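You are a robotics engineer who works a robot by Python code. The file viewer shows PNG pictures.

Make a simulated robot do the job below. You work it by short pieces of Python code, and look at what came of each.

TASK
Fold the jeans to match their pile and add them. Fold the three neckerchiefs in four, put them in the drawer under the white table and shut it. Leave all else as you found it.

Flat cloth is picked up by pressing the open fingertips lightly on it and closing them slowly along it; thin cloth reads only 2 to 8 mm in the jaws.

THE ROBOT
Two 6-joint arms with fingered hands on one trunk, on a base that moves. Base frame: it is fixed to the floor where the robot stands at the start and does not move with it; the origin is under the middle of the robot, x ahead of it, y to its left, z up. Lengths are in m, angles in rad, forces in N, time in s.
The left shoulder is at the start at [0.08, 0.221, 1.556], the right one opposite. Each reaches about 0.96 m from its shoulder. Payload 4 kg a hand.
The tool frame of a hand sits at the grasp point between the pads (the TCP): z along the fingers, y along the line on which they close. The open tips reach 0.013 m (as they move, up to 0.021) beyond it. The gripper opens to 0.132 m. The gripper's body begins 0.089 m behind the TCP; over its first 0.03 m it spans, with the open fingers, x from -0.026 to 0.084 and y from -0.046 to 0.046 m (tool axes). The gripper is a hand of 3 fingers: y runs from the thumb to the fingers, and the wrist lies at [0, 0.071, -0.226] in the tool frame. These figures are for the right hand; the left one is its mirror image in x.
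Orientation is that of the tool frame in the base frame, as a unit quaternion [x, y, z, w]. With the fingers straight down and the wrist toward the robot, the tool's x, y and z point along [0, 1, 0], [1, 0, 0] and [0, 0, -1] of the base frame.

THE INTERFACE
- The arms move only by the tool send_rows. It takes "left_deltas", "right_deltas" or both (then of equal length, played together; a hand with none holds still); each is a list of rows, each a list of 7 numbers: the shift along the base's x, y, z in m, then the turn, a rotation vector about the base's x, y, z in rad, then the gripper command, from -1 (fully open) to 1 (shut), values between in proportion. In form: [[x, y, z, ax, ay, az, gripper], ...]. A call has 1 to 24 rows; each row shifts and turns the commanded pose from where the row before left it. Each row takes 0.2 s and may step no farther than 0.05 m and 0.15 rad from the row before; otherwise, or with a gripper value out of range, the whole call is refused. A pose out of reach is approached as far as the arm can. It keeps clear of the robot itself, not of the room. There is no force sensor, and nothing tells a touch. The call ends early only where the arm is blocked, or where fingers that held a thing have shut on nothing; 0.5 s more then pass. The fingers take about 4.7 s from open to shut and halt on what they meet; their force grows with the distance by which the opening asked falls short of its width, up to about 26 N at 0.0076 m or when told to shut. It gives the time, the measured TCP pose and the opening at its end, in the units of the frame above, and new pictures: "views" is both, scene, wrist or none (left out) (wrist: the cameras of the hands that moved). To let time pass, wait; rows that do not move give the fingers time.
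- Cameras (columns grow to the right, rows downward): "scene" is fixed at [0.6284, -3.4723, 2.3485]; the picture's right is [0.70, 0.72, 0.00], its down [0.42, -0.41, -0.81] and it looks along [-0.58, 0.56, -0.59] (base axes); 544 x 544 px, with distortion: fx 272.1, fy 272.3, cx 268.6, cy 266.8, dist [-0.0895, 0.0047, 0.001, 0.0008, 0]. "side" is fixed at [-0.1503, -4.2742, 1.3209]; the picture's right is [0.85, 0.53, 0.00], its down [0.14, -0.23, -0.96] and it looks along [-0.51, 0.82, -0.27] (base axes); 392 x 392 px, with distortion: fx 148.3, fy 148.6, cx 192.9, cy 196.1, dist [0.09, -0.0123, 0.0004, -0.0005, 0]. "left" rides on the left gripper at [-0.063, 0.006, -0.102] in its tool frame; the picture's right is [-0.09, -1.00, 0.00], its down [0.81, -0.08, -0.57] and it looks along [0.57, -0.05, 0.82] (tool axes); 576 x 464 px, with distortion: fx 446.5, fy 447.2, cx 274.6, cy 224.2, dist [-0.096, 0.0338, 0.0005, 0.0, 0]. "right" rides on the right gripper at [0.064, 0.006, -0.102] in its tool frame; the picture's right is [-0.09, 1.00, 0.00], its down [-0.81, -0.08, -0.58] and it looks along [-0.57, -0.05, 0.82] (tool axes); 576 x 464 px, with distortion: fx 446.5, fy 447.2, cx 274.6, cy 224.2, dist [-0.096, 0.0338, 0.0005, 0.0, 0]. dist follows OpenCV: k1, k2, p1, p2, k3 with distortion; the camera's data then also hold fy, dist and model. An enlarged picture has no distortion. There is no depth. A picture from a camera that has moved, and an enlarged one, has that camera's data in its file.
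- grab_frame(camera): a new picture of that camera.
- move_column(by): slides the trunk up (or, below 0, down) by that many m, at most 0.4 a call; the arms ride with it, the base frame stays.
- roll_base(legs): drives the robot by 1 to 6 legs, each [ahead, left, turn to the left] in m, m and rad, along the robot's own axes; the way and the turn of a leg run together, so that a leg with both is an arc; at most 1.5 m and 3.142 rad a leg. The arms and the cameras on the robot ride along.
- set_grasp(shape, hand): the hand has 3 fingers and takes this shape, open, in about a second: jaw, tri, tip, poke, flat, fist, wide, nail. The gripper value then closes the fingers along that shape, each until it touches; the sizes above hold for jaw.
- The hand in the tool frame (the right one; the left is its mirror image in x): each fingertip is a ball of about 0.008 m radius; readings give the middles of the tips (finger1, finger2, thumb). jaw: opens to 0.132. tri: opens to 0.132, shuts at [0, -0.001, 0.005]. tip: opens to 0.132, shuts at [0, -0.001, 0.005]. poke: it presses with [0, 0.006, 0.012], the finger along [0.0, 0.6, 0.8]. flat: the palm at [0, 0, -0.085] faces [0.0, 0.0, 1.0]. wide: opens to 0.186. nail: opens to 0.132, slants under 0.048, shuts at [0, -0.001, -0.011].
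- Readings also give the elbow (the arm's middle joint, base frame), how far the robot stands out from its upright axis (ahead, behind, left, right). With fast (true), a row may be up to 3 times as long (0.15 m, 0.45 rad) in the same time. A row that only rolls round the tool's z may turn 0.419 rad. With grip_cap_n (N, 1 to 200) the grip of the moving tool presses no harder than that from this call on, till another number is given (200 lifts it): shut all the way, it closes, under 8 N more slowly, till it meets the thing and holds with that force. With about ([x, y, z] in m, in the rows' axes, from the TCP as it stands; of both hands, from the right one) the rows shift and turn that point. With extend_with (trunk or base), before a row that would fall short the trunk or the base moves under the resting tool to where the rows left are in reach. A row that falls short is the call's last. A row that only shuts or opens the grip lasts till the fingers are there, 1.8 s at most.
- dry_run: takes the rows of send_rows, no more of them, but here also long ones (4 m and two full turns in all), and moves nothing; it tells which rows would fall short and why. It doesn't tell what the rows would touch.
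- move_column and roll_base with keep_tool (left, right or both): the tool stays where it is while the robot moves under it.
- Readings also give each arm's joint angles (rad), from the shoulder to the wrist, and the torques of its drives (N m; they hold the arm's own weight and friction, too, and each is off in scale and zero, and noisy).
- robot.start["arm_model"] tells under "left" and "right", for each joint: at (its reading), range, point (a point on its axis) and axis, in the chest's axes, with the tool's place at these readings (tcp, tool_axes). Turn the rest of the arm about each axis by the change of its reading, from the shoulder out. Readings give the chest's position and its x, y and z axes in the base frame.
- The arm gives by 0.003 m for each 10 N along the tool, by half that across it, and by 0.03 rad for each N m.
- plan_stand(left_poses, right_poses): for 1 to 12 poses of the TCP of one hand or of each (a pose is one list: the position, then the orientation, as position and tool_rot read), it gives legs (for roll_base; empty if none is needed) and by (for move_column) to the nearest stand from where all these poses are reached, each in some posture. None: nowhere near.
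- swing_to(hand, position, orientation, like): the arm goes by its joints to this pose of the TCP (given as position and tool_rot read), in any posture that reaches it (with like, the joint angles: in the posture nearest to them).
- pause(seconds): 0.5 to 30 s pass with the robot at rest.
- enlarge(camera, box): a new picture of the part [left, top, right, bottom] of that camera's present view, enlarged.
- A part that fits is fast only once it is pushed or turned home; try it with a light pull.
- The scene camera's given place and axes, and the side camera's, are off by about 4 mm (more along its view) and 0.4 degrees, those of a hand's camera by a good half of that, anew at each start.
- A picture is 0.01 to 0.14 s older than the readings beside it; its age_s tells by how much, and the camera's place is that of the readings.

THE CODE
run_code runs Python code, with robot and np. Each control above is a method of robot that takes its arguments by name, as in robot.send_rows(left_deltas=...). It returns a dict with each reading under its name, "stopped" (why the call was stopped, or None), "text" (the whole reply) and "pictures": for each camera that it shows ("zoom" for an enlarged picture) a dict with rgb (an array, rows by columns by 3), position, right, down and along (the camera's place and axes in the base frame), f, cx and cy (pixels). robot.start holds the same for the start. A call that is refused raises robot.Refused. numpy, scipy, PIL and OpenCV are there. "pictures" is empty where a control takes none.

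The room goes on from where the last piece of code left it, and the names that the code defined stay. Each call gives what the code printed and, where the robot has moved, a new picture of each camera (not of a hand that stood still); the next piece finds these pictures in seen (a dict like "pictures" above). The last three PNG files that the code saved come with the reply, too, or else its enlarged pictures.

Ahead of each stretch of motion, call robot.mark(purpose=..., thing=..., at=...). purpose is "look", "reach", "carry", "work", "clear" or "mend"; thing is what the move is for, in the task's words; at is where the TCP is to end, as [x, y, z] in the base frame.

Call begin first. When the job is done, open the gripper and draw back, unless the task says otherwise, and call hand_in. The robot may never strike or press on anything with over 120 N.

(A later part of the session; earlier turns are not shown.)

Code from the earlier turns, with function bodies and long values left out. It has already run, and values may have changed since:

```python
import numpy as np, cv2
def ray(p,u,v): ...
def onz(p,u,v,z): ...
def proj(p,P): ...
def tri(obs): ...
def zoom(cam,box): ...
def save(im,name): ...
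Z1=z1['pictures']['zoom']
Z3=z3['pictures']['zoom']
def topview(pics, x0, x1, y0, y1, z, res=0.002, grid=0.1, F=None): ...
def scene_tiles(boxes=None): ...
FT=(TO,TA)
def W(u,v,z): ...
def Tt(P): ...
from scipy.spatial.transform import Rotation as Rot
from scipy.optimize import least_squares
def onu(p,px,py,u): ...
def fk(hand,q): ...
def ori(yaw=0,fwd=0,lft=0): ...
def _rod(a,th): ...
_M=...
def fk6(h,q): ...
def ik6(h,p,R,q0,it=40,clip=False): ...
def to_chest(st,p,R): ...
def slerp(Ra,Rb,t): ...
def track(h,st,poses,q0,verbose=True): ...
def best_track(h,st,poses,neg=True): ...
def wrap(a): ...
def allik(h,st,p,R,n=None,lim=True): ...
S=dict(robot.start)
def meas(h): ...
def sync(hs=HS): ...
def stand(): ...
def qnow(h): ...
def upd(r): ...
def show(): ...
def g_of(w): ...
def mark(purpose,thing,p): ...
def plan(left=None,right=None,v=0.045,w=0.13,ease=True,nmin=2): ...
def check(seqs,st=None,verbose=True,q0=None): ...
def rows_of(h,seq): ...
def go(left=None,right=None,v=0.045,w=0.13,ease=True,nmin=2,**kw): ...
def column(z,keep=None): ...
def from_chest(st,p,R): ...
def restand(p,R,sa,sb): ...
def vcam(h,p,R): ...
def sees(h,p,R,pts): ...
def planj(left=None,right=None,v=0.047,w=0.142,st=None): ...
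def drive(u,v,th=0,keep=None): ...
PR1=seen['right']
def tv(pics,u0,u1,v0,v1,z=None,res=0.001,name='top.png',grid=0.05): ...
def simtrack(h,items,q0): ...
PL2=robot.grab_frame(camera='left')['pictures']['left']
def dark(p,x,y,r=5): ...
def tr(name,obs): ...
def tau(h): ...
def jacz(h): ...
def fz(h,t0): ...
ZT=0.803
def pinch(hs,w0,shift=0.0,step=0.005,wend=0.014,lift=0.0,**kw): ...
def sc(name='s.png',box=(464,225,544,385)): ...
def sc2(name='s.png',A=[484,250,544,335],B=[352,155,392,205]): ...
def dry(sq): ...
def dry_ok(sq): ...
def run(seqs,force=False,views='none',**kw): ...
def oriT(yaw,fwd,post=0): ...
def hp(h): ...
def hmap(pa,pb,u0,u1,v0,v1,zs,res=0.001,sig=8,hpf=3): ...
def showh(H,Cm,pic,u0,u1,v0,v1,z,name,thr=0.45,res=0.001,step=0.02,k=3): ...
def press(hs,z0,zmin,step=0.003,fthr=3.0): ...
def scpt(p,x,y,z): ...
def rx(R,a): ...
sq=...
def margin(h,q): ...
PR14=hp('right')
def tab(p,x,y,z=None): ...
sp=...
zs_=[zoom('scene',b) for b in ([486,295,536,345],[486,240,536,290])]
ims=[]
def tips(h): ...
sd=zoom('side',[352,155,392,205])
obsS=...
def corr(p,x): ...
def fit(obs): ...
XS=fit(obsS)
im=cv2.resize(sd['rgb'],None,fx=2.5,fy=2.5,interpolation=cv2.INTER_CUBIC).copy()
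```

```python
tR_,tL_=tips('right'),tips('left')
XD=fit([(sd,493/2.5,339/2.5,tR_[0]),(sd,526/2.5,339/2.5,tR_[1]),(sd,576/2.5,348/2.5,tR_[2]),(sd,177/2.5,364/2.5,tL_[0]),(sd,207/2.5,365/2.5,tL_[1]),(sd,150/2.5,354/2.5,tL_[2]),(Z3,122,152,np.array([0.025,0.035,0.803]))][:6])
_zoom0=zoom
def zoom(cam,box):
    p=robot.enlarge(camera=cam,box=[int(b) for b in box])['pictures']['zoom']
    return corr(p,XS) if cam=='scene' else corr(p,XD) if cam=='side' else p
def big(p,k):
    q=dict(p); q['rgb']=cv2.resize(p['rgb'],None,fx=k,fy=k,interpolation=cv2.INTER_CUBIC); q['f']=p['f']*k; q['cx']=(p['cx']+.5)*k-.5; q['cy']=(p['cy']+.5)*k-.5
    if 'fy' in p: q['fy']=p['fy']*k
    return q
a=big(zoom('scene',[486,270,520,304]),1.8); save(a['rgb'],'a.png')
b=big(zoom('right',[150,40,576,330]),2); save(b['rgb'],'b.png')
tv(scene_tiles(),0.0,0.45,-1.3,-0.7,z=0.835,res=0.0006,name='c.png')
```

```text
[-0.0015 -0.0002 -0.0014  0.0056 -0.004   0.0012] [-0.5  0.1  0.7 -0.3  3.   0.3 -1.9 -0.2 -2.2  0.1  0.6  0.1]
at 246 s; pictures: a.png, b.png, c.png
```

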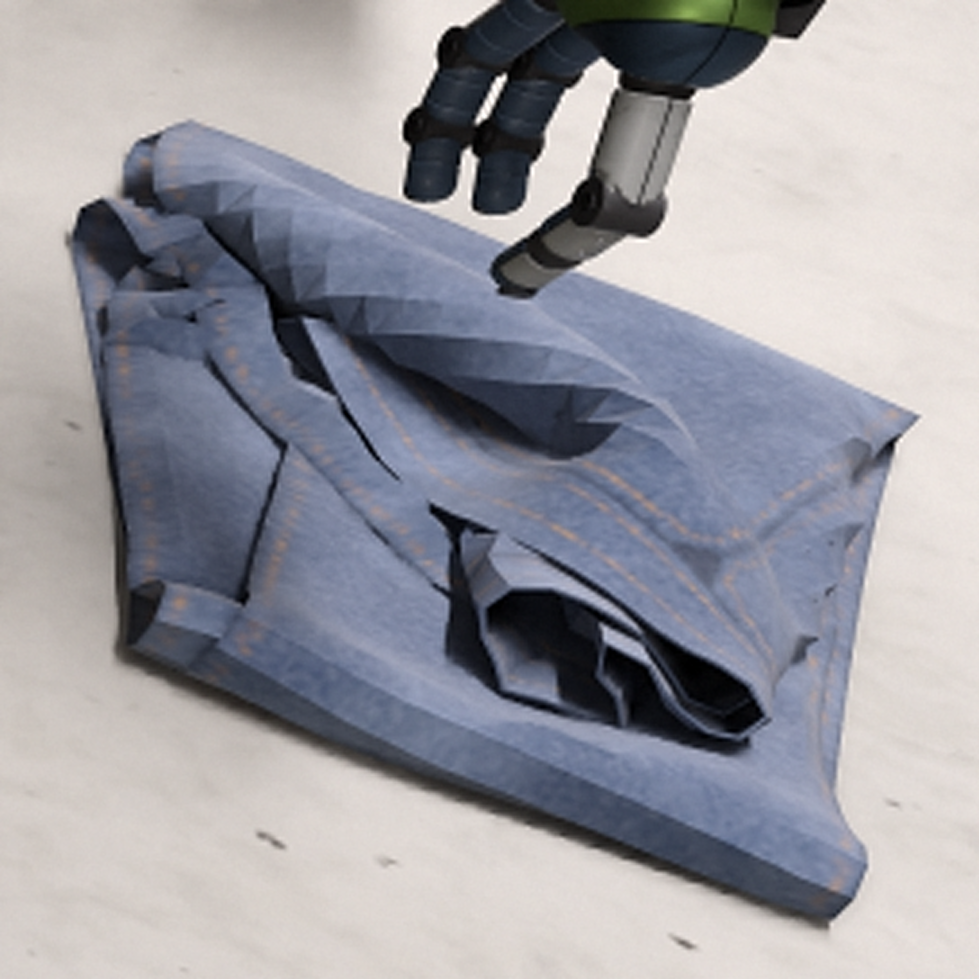

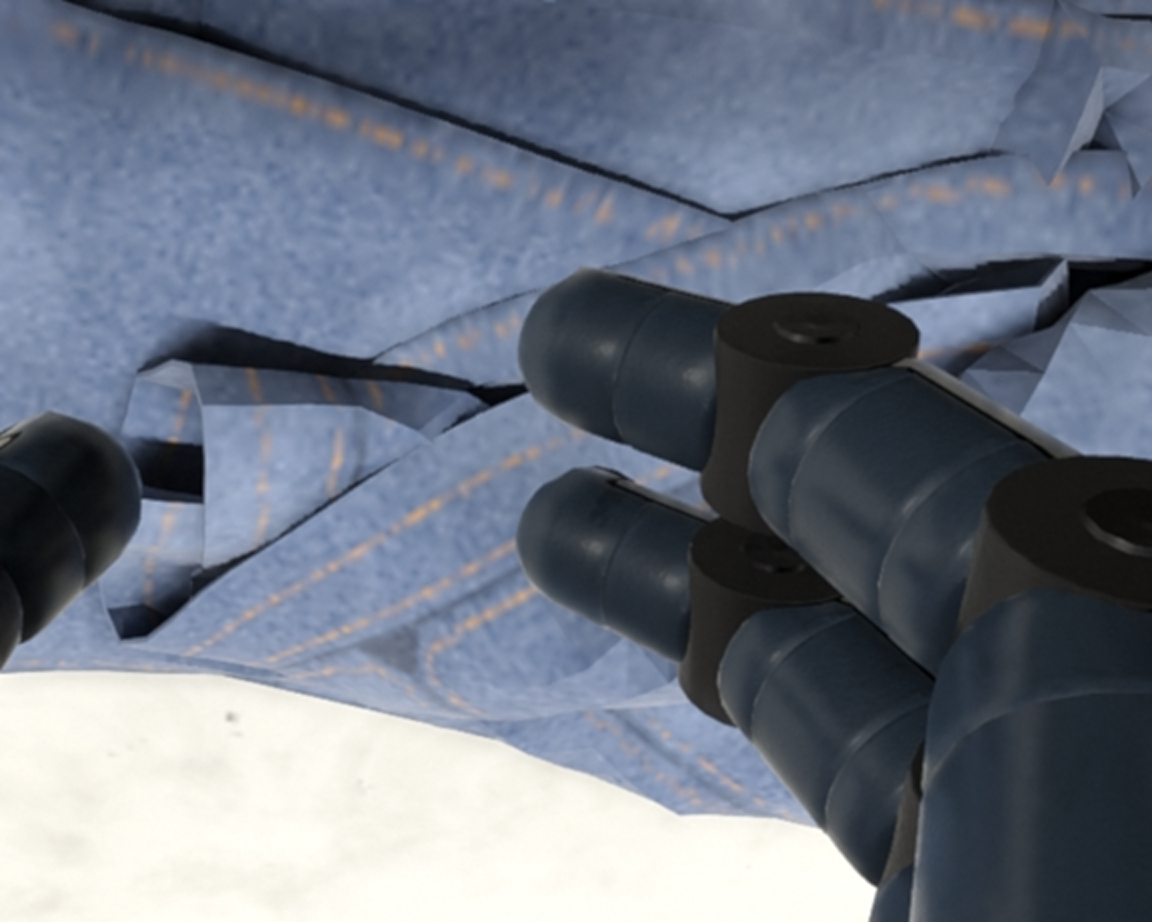

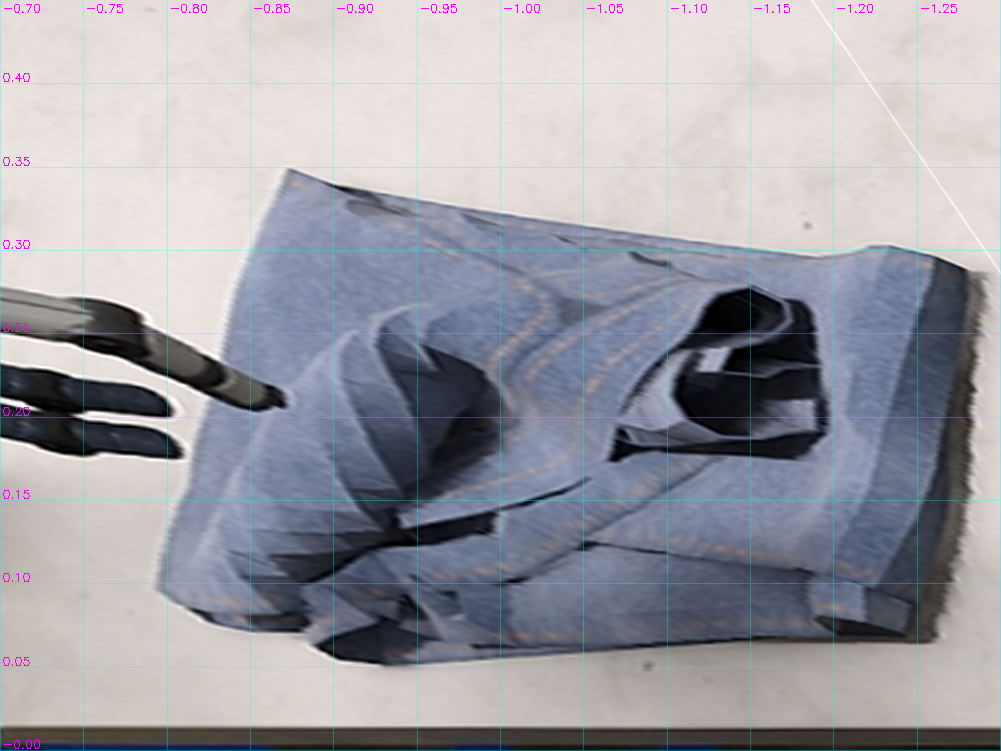

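```python
U1=tr('U top',[(a,762,700),(b,145,635)]); U2=tr('U low',[(a,755,738),(b,120,637)])
tr('Bo corner',[(a,302,320),(b,1065,262)]); tr('seam',[(a,712,572),(b,395,655)]); tr('T arch',[(a,487,605),(b,200,402)])
st=stand()
for yaw in (150,165):
  track('right',st,[([0.26,-1.14,0.93],ori(yaw)),([0.265,-1.14,0.835],ori(yaw)),([0.3,-1.16,0.90],ori(yaw)),([0.35,-1.19,0.84],ori(yaw))],qnow('right'))
```

```text
U top [ 0.2684 -1.1606  0.8465] [0.0018, 0.0018]
U low [ 0.2741 -1.1687  0.8362] [0.0018, 0.0018]
Bo corner [ 0.1266 -0.9595  0.8429] [0.0029, 0.0029]
seam [ 0.2539 -1.0917  0.8569] [0.0005, 0.0005]
T arch [ 0.1857 -1.1526  0.8492] [0.0034, 0.0034]
r [ 0.26 -1.14  0.93] q [-0.06 -0.18  1.89 -0.4  -1.13 -2.51] mg 0.11 j1 wr 1.13 elb z 1.14 
r [ 0.265 -1.14   0.835] q [-0.06 -0.14  1.58 -0.47 -0.88 -2.37] mg 0.32 j1 wr 0.88 elb z 1.14 
r [ 0.3  -1.16  0.9 ] q [ 0.01 -0.08  1.7  -0.38 -1.03 -2.53] mg 0.38 j1 wr 0.95 elb z 1.14 
r [ 0.35 -1.19  0.84] q [ 0.08  0.09  1.34 -0.38 -0.82 -2.53] mg 0.46 j5 wr 0.82 elb z 1.15 
r [ 0.26 -1.14  0.93] q [-0.   -0.2   1.91 -0.19 -1.04 -2.84] mg 0.10 j1 wr 1.04 elb z 1.15 
r [ 0.265 -1.14   0.835] q [-0.   -0.16  1.6  -0.24 -0.77 -2.77] mg 0.18 j5 wr 0.77 elb z 1.14 
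r [ 0.3  -1.16  0.9 ] q [ 0.06 -0.1   1.72 -0.16 -0.95 -2.89] mg 0.11 j5 wr 0.86 elb z 1.14 
r [ 0.35 -1.19  0.84] q [ 0.12  0.07  1.36 -0.13 -0.75 -2.95] mg 0.05 j5 wr 0.75 elb z 1.15
at 246 s; pictures: none, as the robot has not moved
```

```python
mark('mend','jeans',[0.266,-1.147,0.84])
g1=g_of(0.044)
sq=plan(right=[([0.22,-1.14,0.92],ori(145),g1),([0.266,-1.145,0.875],ori(155),g1),([0.266,-1.145,0.839],ori(155),g1)],v=[0.04,0.025,0.012]); check(sq); run(sq); show()
A=hp('right')['rgb']
pinch(['right'],0.044,0.3,grip_cap_n=16); show(); save(A,'b.png')
a=big(zoom('scene',[486,270,520,304]),1.5); save(a['rgb'],'a.png')
```

```text
check right rows 12 margin 0.10 at row 0 joint 1 wrist 0.84 elbow z 1.14 dq 0.13 q_end [-0.02 -0.15  1.6  -0.39 -0.84 -2.52]
t 249.3 stand [-0.194 -0.899 -0.006  1.52 ]
  left p [ 0.166  -0.5159  0.9107] z [ 0. -0. -1.] y [-0. -1.  0.] w 0.0554 dcmd [-0.1 -0.9  0.4] q [ 0.34 -0.24  1.89 -0.66 -1.42 -1.88]
  right p [ 0.2662 -1.1465  0.8395] z [-0. -0. -1.] y [-0.91  0.42  0.  ] w 0.0448 dcmd [ 0.2 -1.5  0.5] q [-0.02 -0.16  1.61 -0.38 -0.85 -2.52]
t 252.2 stand [-0.194 -0.899 -0.006  1.52 ]
  left p [ 0.1662 -0.5159  0.9106] z [ 0. -0. -1.] y [-0. -1.  0.] w 0.0554 dcmd [ 0.1 -0.9  0.3] q [ 0.33 -0.24  1.89 -0.66 -1.42 -1.88]
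  right p [ 0.2619 -1.1445  0.8392] z [-0. -0. -1.] y [-0.91  0.42  0.  ] w 0.0113 dcmd [ 0.8 -1.8  0.2] q [-0.03 -0.17  1.62 -0.39 -0.85 -2.51]
at 252 s; pictures: scene, right, side, b.png, a.png
```

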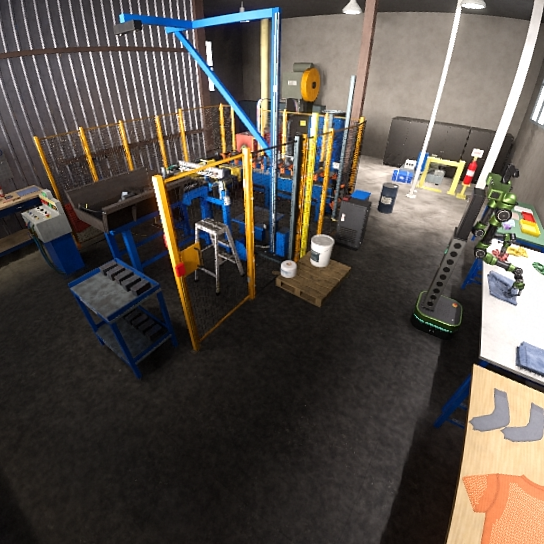

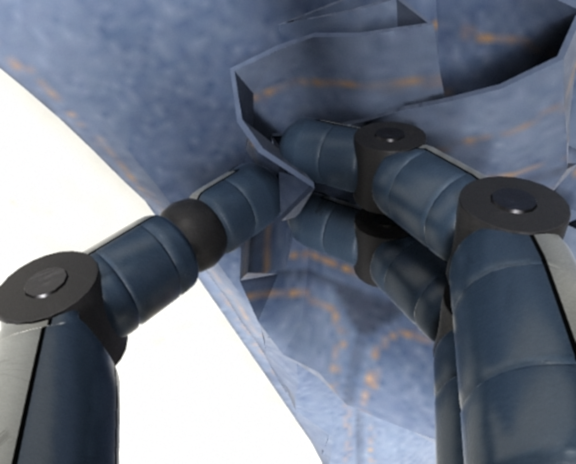

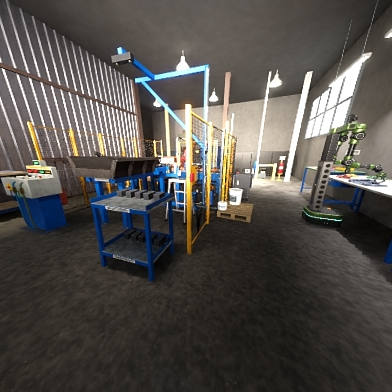

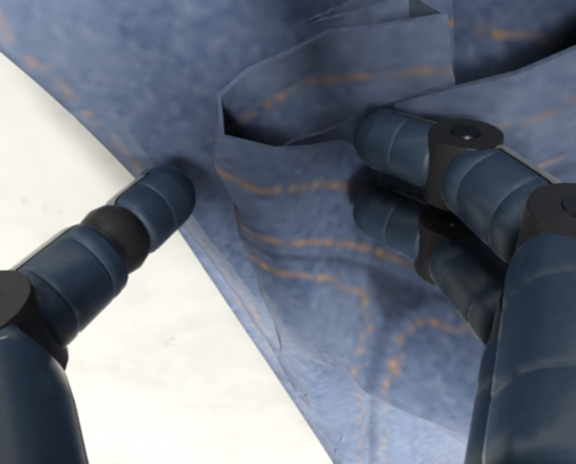

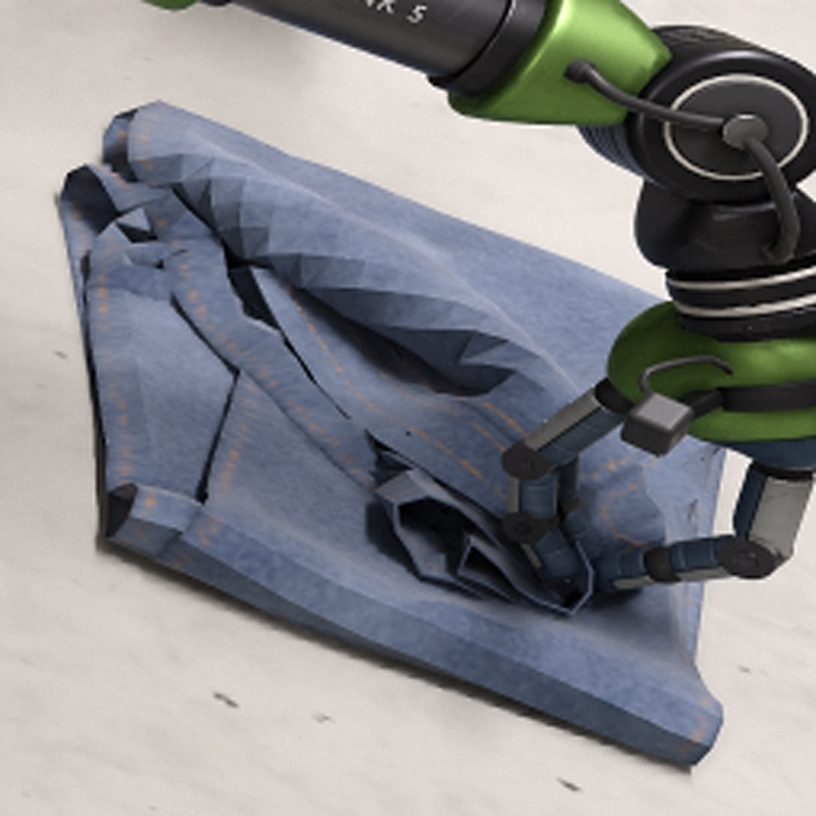

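```python
sq=plan(right=[([0.29,-1.15,0.875],ori(157)),([0.335,-1.165,0.868],ori(160)),([0.352,-1.17,0.84],ori(160))],v=0.018); check(sq); run(sq); show()
a=big(zoom('scene',[486,270,526,310]),1.5); save(a['rgb'],'a.png')
```

```text
check right rows 9 margin 0.25 at row 6 joint 5 wrist 0.77 elbow z 1.14 dq 0.08 q_end [ 0.06  0.08  1.36 -0.26 -0.77 -2.73]
t 254.5 stand [-0.194 -0.899 -0.006  1.52 ]
  left p [ 0.1661 -0.5159  0.9107] z [ 0. -0. -1.] y [-0. -1.  0.] w 0.0554 dcmd [ 0.  -0.9  0.4] q [ 0.34 -0.24  1.89 -0.66 -1.42 -1.88]
  right p [ 0.352  -1.1712  0.8401] z [-0.  0. -1.] y [-0.94  0.34  0.  ] w 0.0112 dcmd [ 0.  -1.2  0.1] q [ 0.06  0.07  1.37 -0.26 -0.78 -2.74]
at 255 s; pictures: scene, right, side, a.png
```

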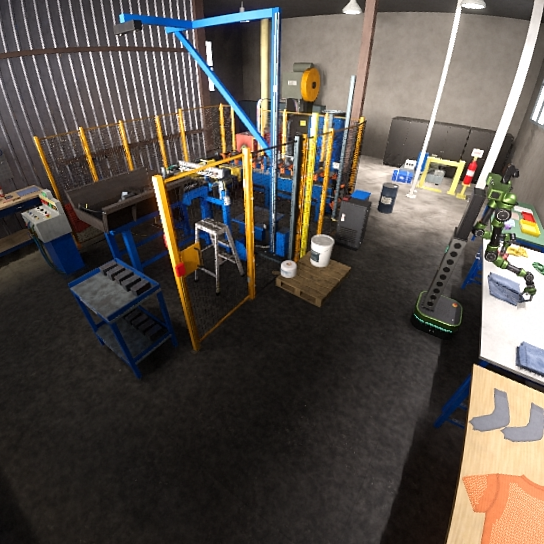

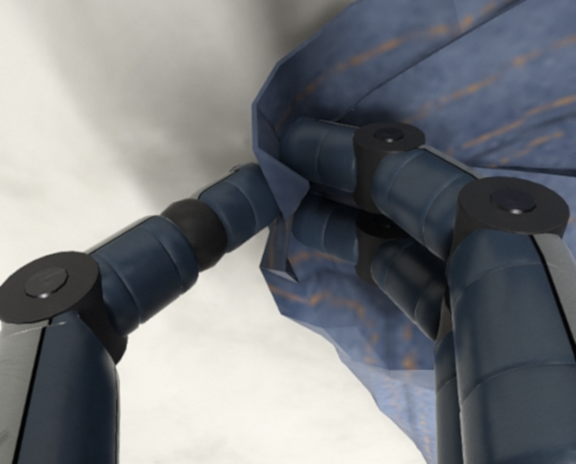

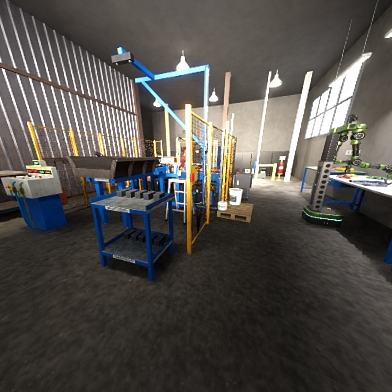

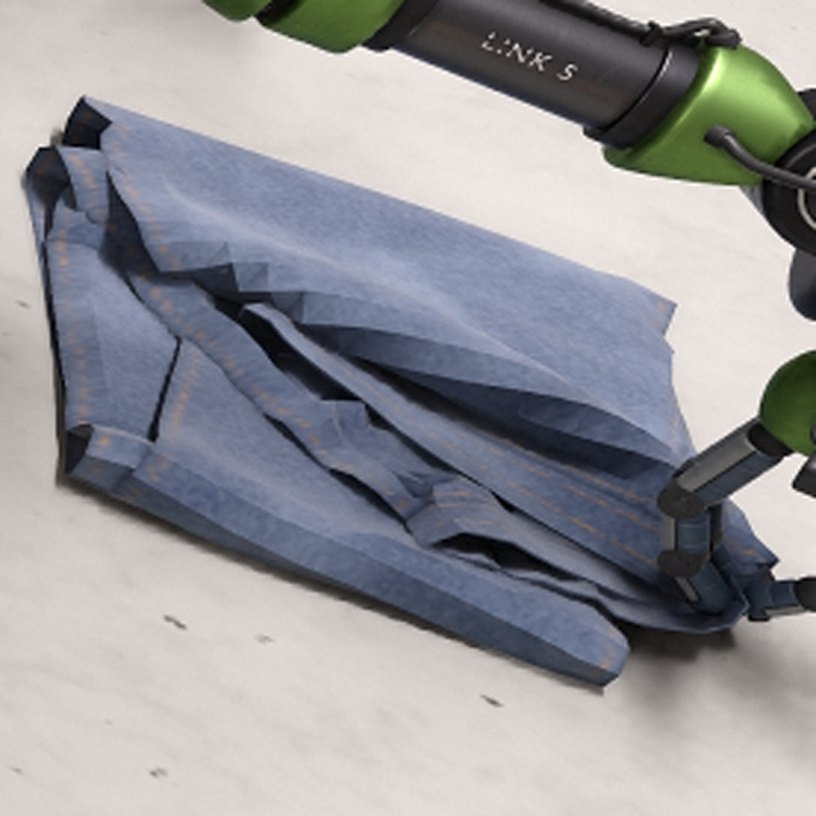

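```python
g1=g_of(0.045)
go(right=[([0.356,-1.172,0.836],ori(160),g1)],nmin=7)
sq=plan(right=[([0.356,-1.17,0.885],ori(158),g1),([0.24,-1.10,0.94],ori(125),g1),([0.12,-1.06,0.93],ori(100),g1)],v=0.04); check(sq); run(sq); show()
PR15=hp('right'); b=big(PR15,2); save(b['rgb'],'b.png')
a=big(zoom('scene',[486,270,526,310]),1.8); save(a['rgb'],'a.png')
```

```text
check right rows 11 margin 0.12 at row 10 joint 4 wrist 0.83 elbow z 1.14 dq 0.17 q_end [-0.54 -0.34  2.02 -0.69 -1.89 -1.37]
t 261.2 stand [-0.194 -0.899 -0.006  1.52 ]
  left p [ 0.1662 -0.5158  0.9106] z [ 0. -0. -1.] y [-0. -1.  0.] w 0.0554 dcmd [ 0.  -0.8  0.3] q [ 0.33 -0.24  1.89 -0.66 -1.42 -1.88]
  right p [ 0.1203 -1.0618  0.9301] z [ 0. -0. -1.] y [-0.17  0.98 -0.  ] w 0.0446 dcmd [ 0.3 -1.8  0.1] q [-0.54 -0.34  2.03 -0.69 -1.89 -1.36]
at 261 s; pictures: scene, right, side, b.png, a.png
```

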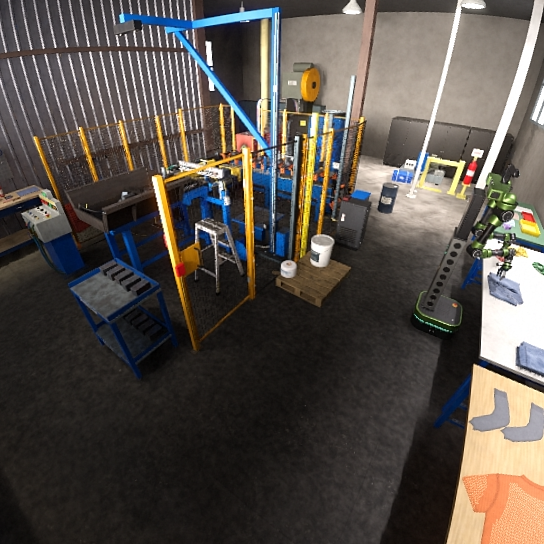

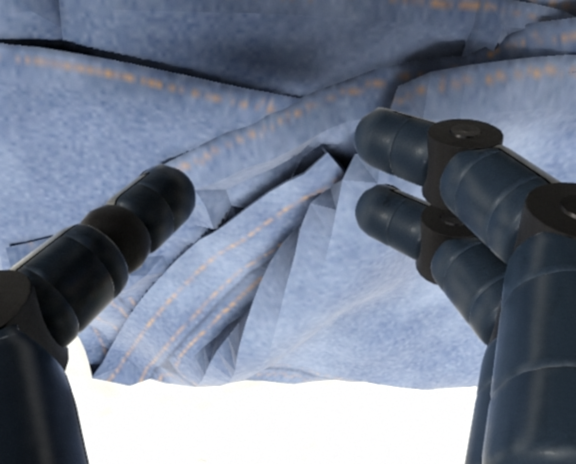

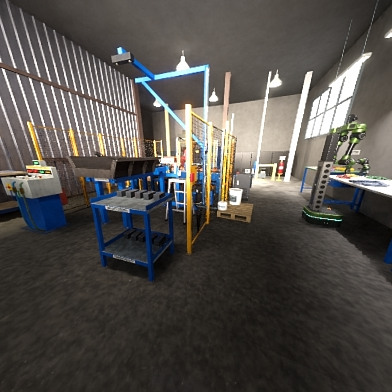

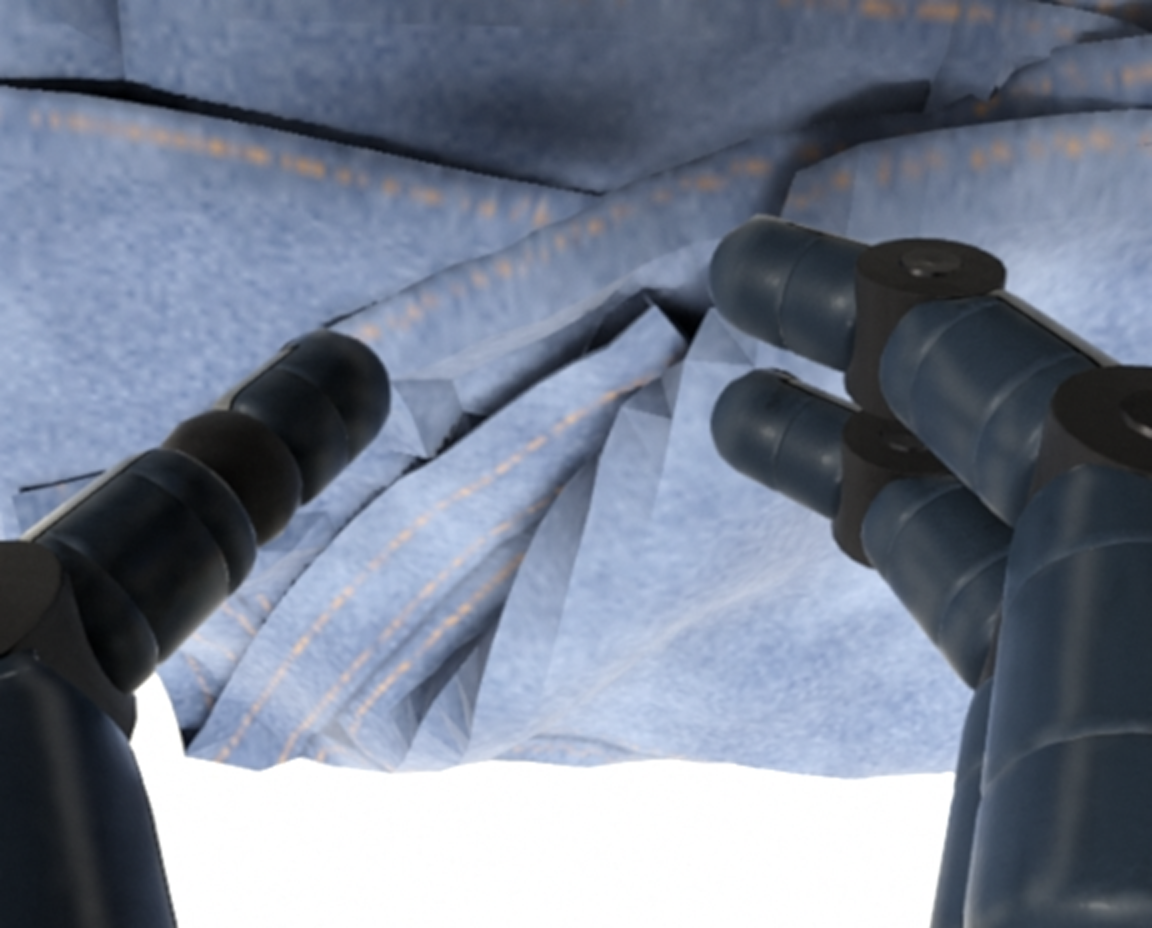

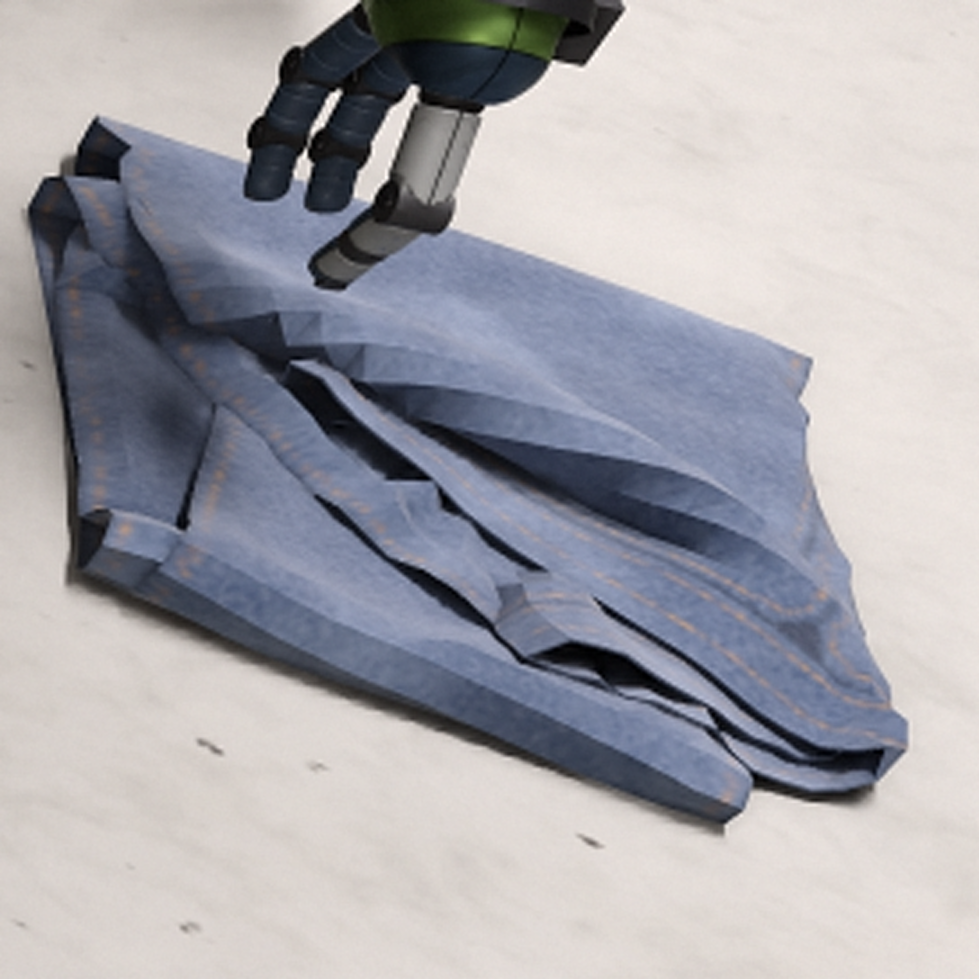

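```python
sync(); show()
import inspect
PR16=hp('right')
b=big(PR16,2)
save(b['rgb'],'r.png') if False else None
```

```text
t 261.2 stand [-0.194 -0.899 -0.006  1.52 ]
  left p [ 0.1662 -0.5158  0.9106] z [ 0. -0. -1.] y [-0. -1.  0.] w 0.0554 dcmd [0. 0. 0.] q [ 0.33 -0.24  1.89 -0.66 -1.42 -1.88]
  right p [ 0.1203 -1.0618  0.9301] z [ 0. -0. -1.] y [-0.17  0.98 -0.  ] w 0.0446 dcmd [0. 0. 0.] q [-0.54 -0.34  2.03 -0.69 -1.89 -1.36]
at 261 s; pictures: none, as the robot has not moved
```

```python
from PIL import Image
PR16=hp('right'); b=big(PR16,2)
Image.fromarray(b['rgb']).save('r.png')
o=sc2('s.png')
print(type(o))
```

```text
<class 'tuple'>
at 261 s; pictures: r.png, s.png
```

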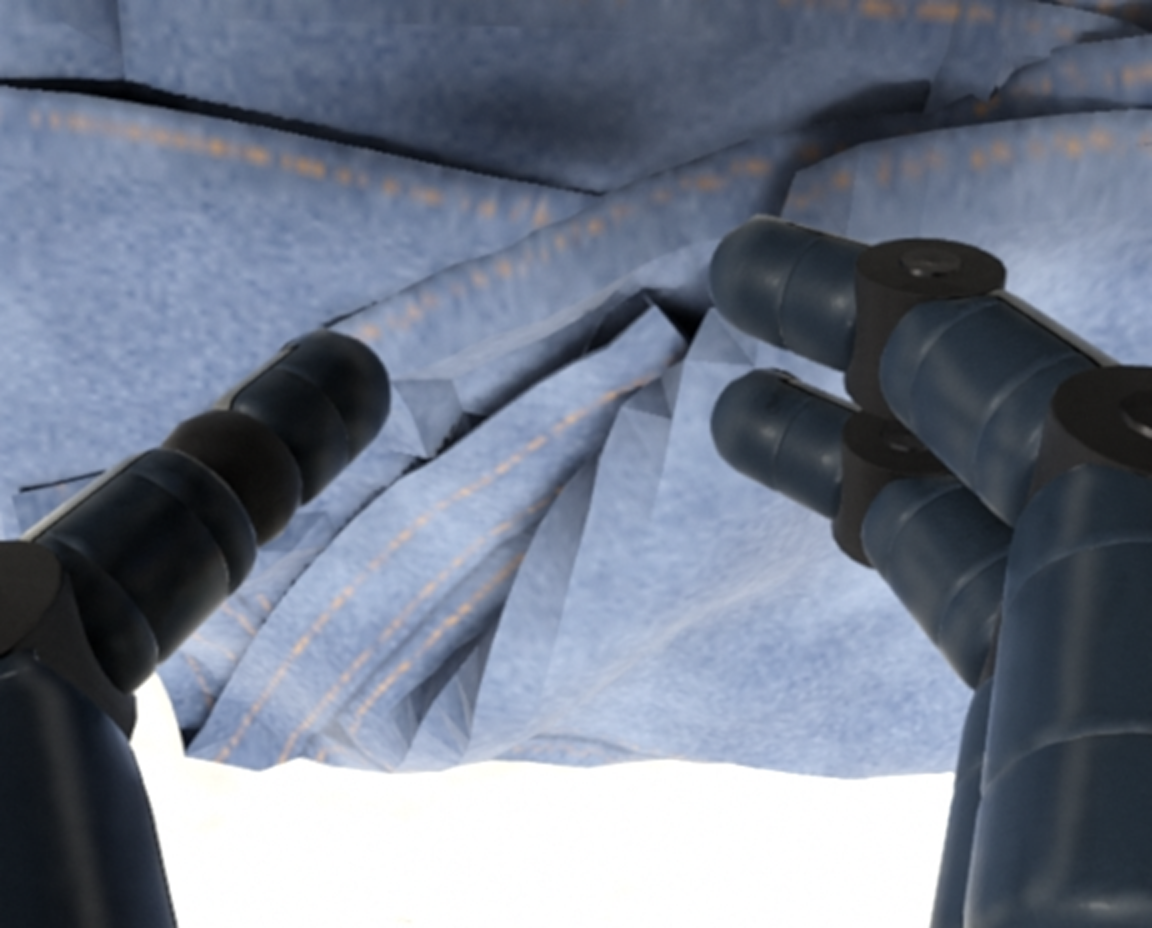

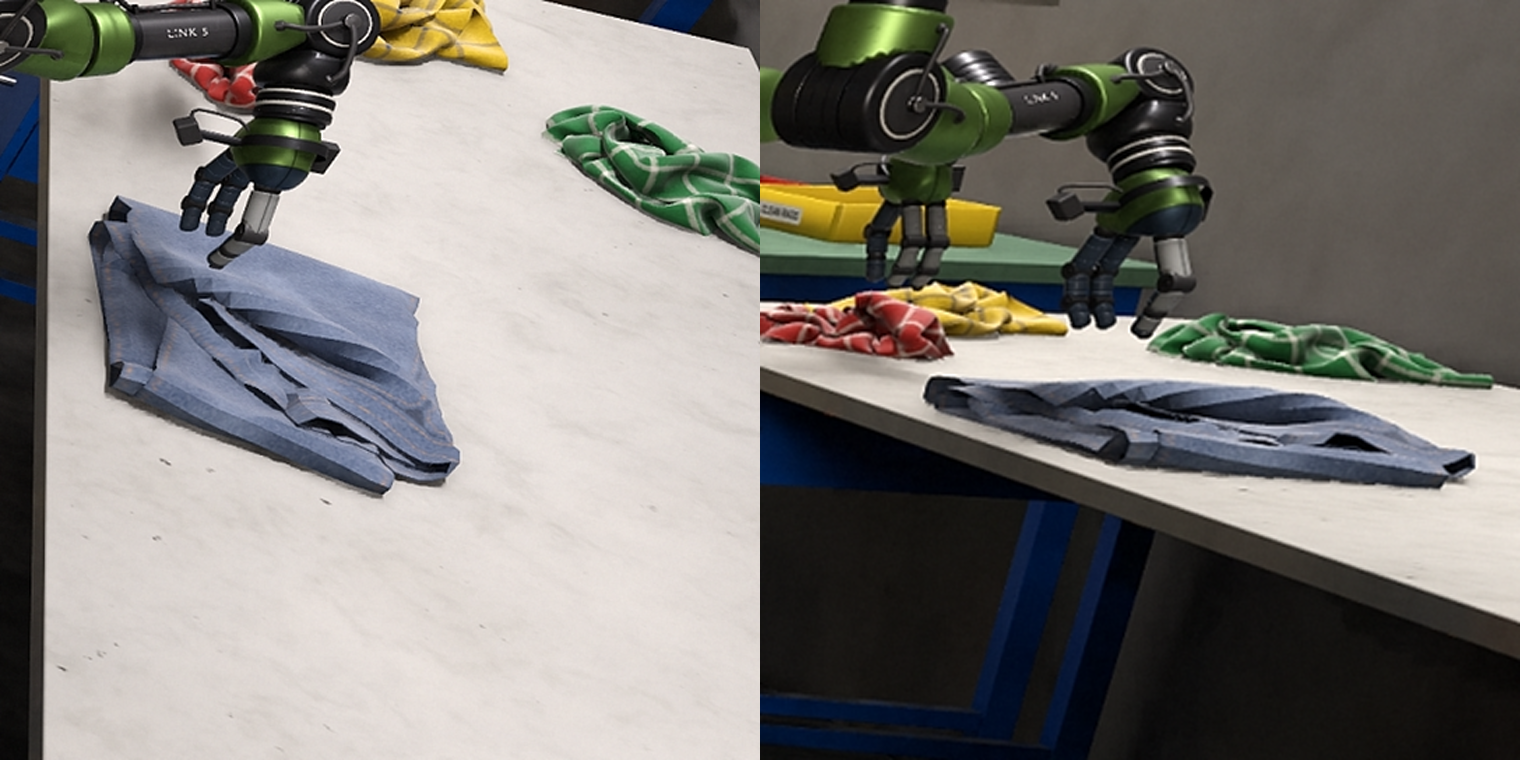

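```python
za=zoom('scene',[488,268,528,308]); zb=zoom('side',[358,172,392,192])
print(za['rgb'].shape, zb['rgb'].shape)
zaB=big(za,2); zbB=big(zb,2)
save(zaB['rgb'],'a.png'); save(zbB['rgb'],'b.png')
for z in (0.82,0.83,0.84,0.85):
    X=W(*tab(b,652,303,z)); print(z,Tt(X).round(3),proj(zaB,X).round(0),proj(zbB,X).round(0))
```

```text
(544, 544, 3) (392, 392, 3)
0.82 [ 0.157 -1.032  0.82 ] [271. 501.] [116. 411.]
0.83 [ 0.152 -1.033  0.83 ] [270. 480.] [113. 395.]
0.84 [ 0.148 -1.035  0.84 ] [269. 460.] [109. 379.]
0.85 [ 0.143 -1.037  0.85 ] [268. 439.] [106. 363.]
at 261 s; pictures: a.png, b.png
```

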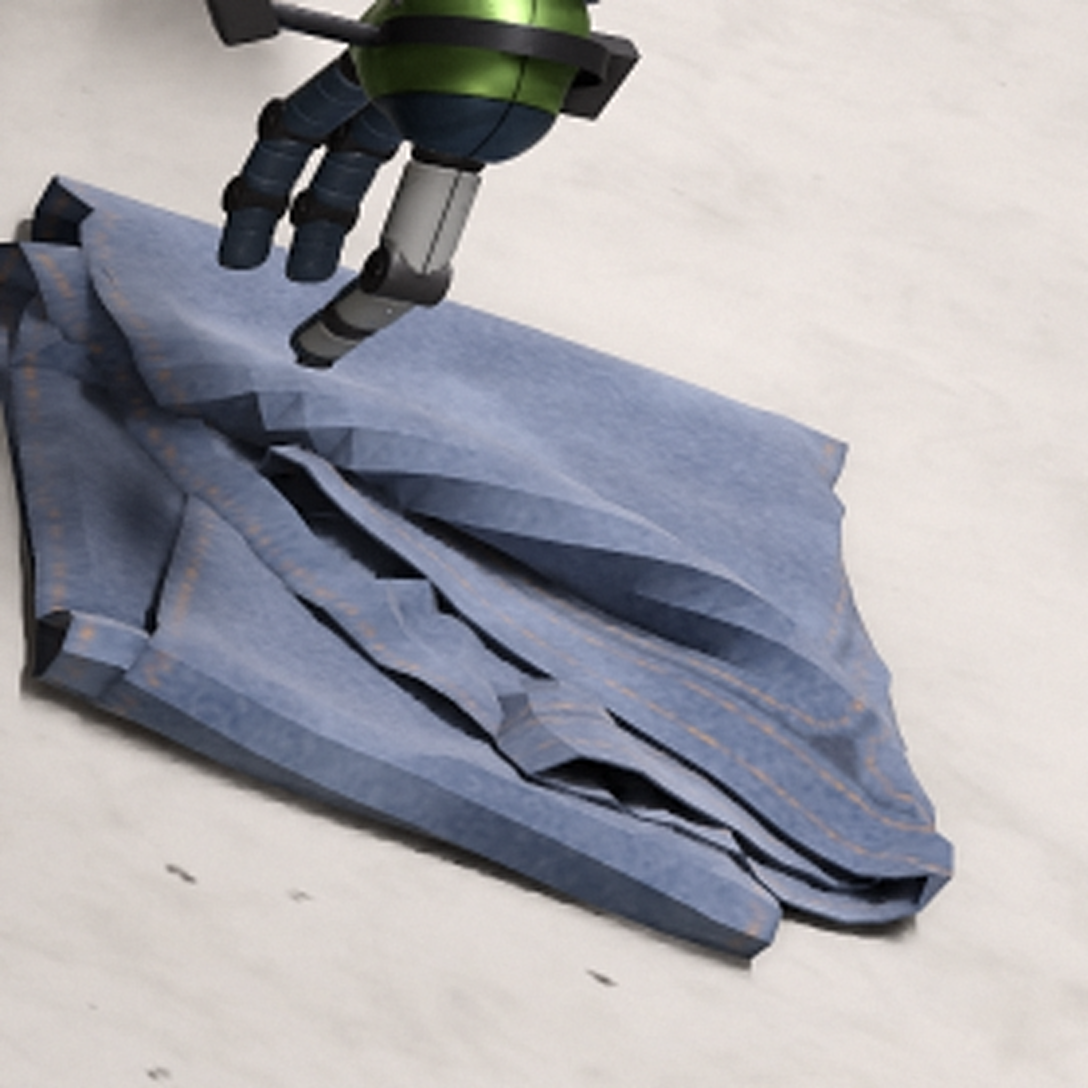

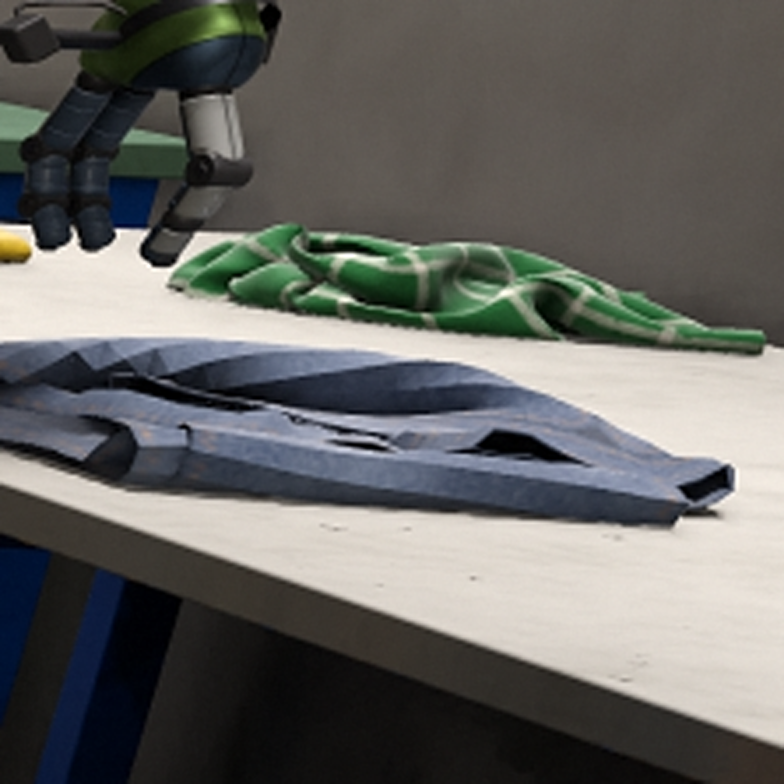

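```python
tr('corner',[(b,652,303),(zaB,270,448),(zbB,110,375)])
zc=zoom('scene',[484,262,534,312])
im1=topview([zc],0.0,0.45,-1.30,-0.78,0.83,0.0007,0.05,FT)
im2=topview([PR16],0.0,0.45,-1.30,-0.78,0.83,0.0007,0.05,FT)
save(np.hstack([im1,im2]),'top.png')
```

```text
corner [ 0.1462 -1.0352  0.8437] [0.0004, 0.0015, 0.0013]
at 261 s; pictures: top.png
```

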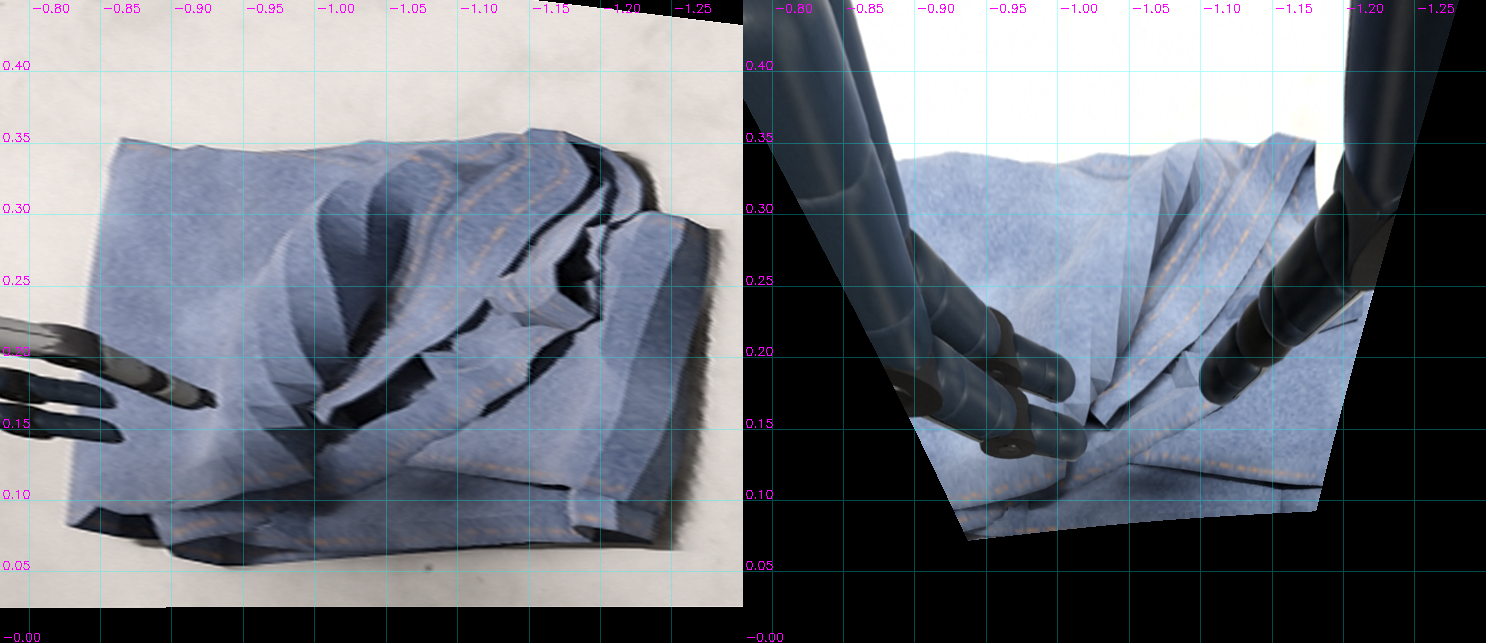

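```python
tr('notchA',[(b,390,380),(zaB,378,578)])
tr('notchB',[(b,455,380),(zaB,378,578)])
tr('notchC',[(b,430,455),(zaB,436,580)])
tr('cross',[(b,603,193),(zaB,188,493)])
tr('innercorner',[(b,20,490),(zaB,497,745)])
tr('pleatpk',[(b,712,310),(zaB,265,425)])
tr('pleatpk',[(b,712,310),(zaB,330,460)])
zs=np.arange(0.815,0.87,0.001)
H,Cm=hmap(PR16,PR15,0.05,0.30,-1.2,-0.95,zs) if False else (None,None)
for nm in [k for k in globals() if k.startswith('PR')]:
    p=globals()[nm]
    if isinstance(p,dict) and 'position' in p: print(nm,Tt(np.array(p['position'])).round(3))
```

```text
notchA [ 0.1797 -1.0979  0.8361] [0.0028, 0.0028]
notchB [ 0.1843 -1.0819  0.8268] [0.003, 0.003]
notchC [ 0.1999 -1.0872  0.8375] [0.0014, 0.0014]
cross [ 0.1282 -1.0479  0.8214] [0.0002, 0.0002]
innercorner [ 0.2143 -1.2006  0.8422] [0.0016, 0.0016]
pleatpk [ 0.1438 -1.0224  0.8481] [0.0006, 0.0006]
pleatpk [ 0.1609 -1.0184  0.8348] [0.0091, 0.0091]
PR1 [ 0.261 -1.522  1.297]
PR2 [ 0.261 -1.521  1.192]
PR3 [ 0.532 -1.483  1.031]
PR4 [ 0.072 -1.359  1.123]
PR5 [ 0.251 -1.356  0.976]
PR7 [ 0.095 -1.466  1.042]
PR8 [ 0.126 -1.063  0.978]
PR9 [ 0.136 -0.904  0.968]
PR10 [ 0.078 -1.004  1.027]
PR11 [ 0.081 -1.065  1.03 ]
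PR12 [ 0.029 -1.141  1.098]
PR13 [ 0.149 -0.542  1.023]
PR14 [ 0.058 -1.143  1.103]
PR15 [ 0.057 -1.067  1.032]
PR16 [ 0.057 -1.067  1.032]
at 261 s; pictures: none, as the robot has not moved
```

```python
Rg=rx(ori(58),-20); w0=0.030
yh=np.array([np.cos(np.radians(58)),np.sin(np.radians(58)),0])
E=np.array([0.165,-1.053,0.0])
th=E-0.015*yh+[0,0,0.8345]
pg=th-Rg@np.array([0,-(w0/2+0.0085),0.004]); print(pg)
mark('mend','jeans waist corner',pg)
sq=plan(right=[(pg+[0,0,0.022],Rg,g_of(w0))],v=0.03,w=0.12,nmin=5)
check(sq)
pe=np.array([0.135,-1.185,0.845]); Re=rx(ori(90),-20)
print(allik('right',stand(),pe,Re))
run(sq); show(); print([t.round(3) for t in tips('right')])
PR17=hp('right'); b=big(PR17,2); save(b['rgb'],'r.png')
za=zoom('scene',[488,268,528,308]); save(big(za,2)['rgb'],'a.png')
```

```text
[ 0.16802833 -1.04815366  0.84629624]
check right rows 8 margin 0.12 at row 0 joint 4 wrist 1.80 elbow z 1.15 dq 0.08 q_end [-0.23 -0.26  1.81 -0.25 -1.8  -0.81]
[array([ 0.2881992 , -0.30764228,  1.78100371, -0.34038721, -1.38122325,
       -1.81647752]), array([ 0.2881992 , -0.30764228,  1.78100371,  2.80120544,  1.38122325,
        1.32511513])]
t 263.3 stand [-0.194 -0.899 -0.006  1.52 ]
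  left p [ 0.1661 -0.5159  0.9106] z [ 0. -0. -1.] y [-0. -1.  0.] w 0.0554 dcmd [-0.  -0.1  0. ] q [ 0.33 -0.24  1.89 -0.66 -1.42 -1.88]
  right p [ 0.1681 -1.0481  0.8685] z [ 0.18  0.29 -0.94] y [0.5  0.79 0.35] w 0.0281 dcmd [0.1 0.  0.2] q [-0.23 -0.26  1.82 -0.24 -1.8  -0.8 ]
[array([ 0.17 , -1.022,  0.871]), array([ 0.191, -1.034,  0.871]), array([ 0.157, -1.066,  0.855])]
at 263 s; pictures: scene, right, side, r.png, a.png
```

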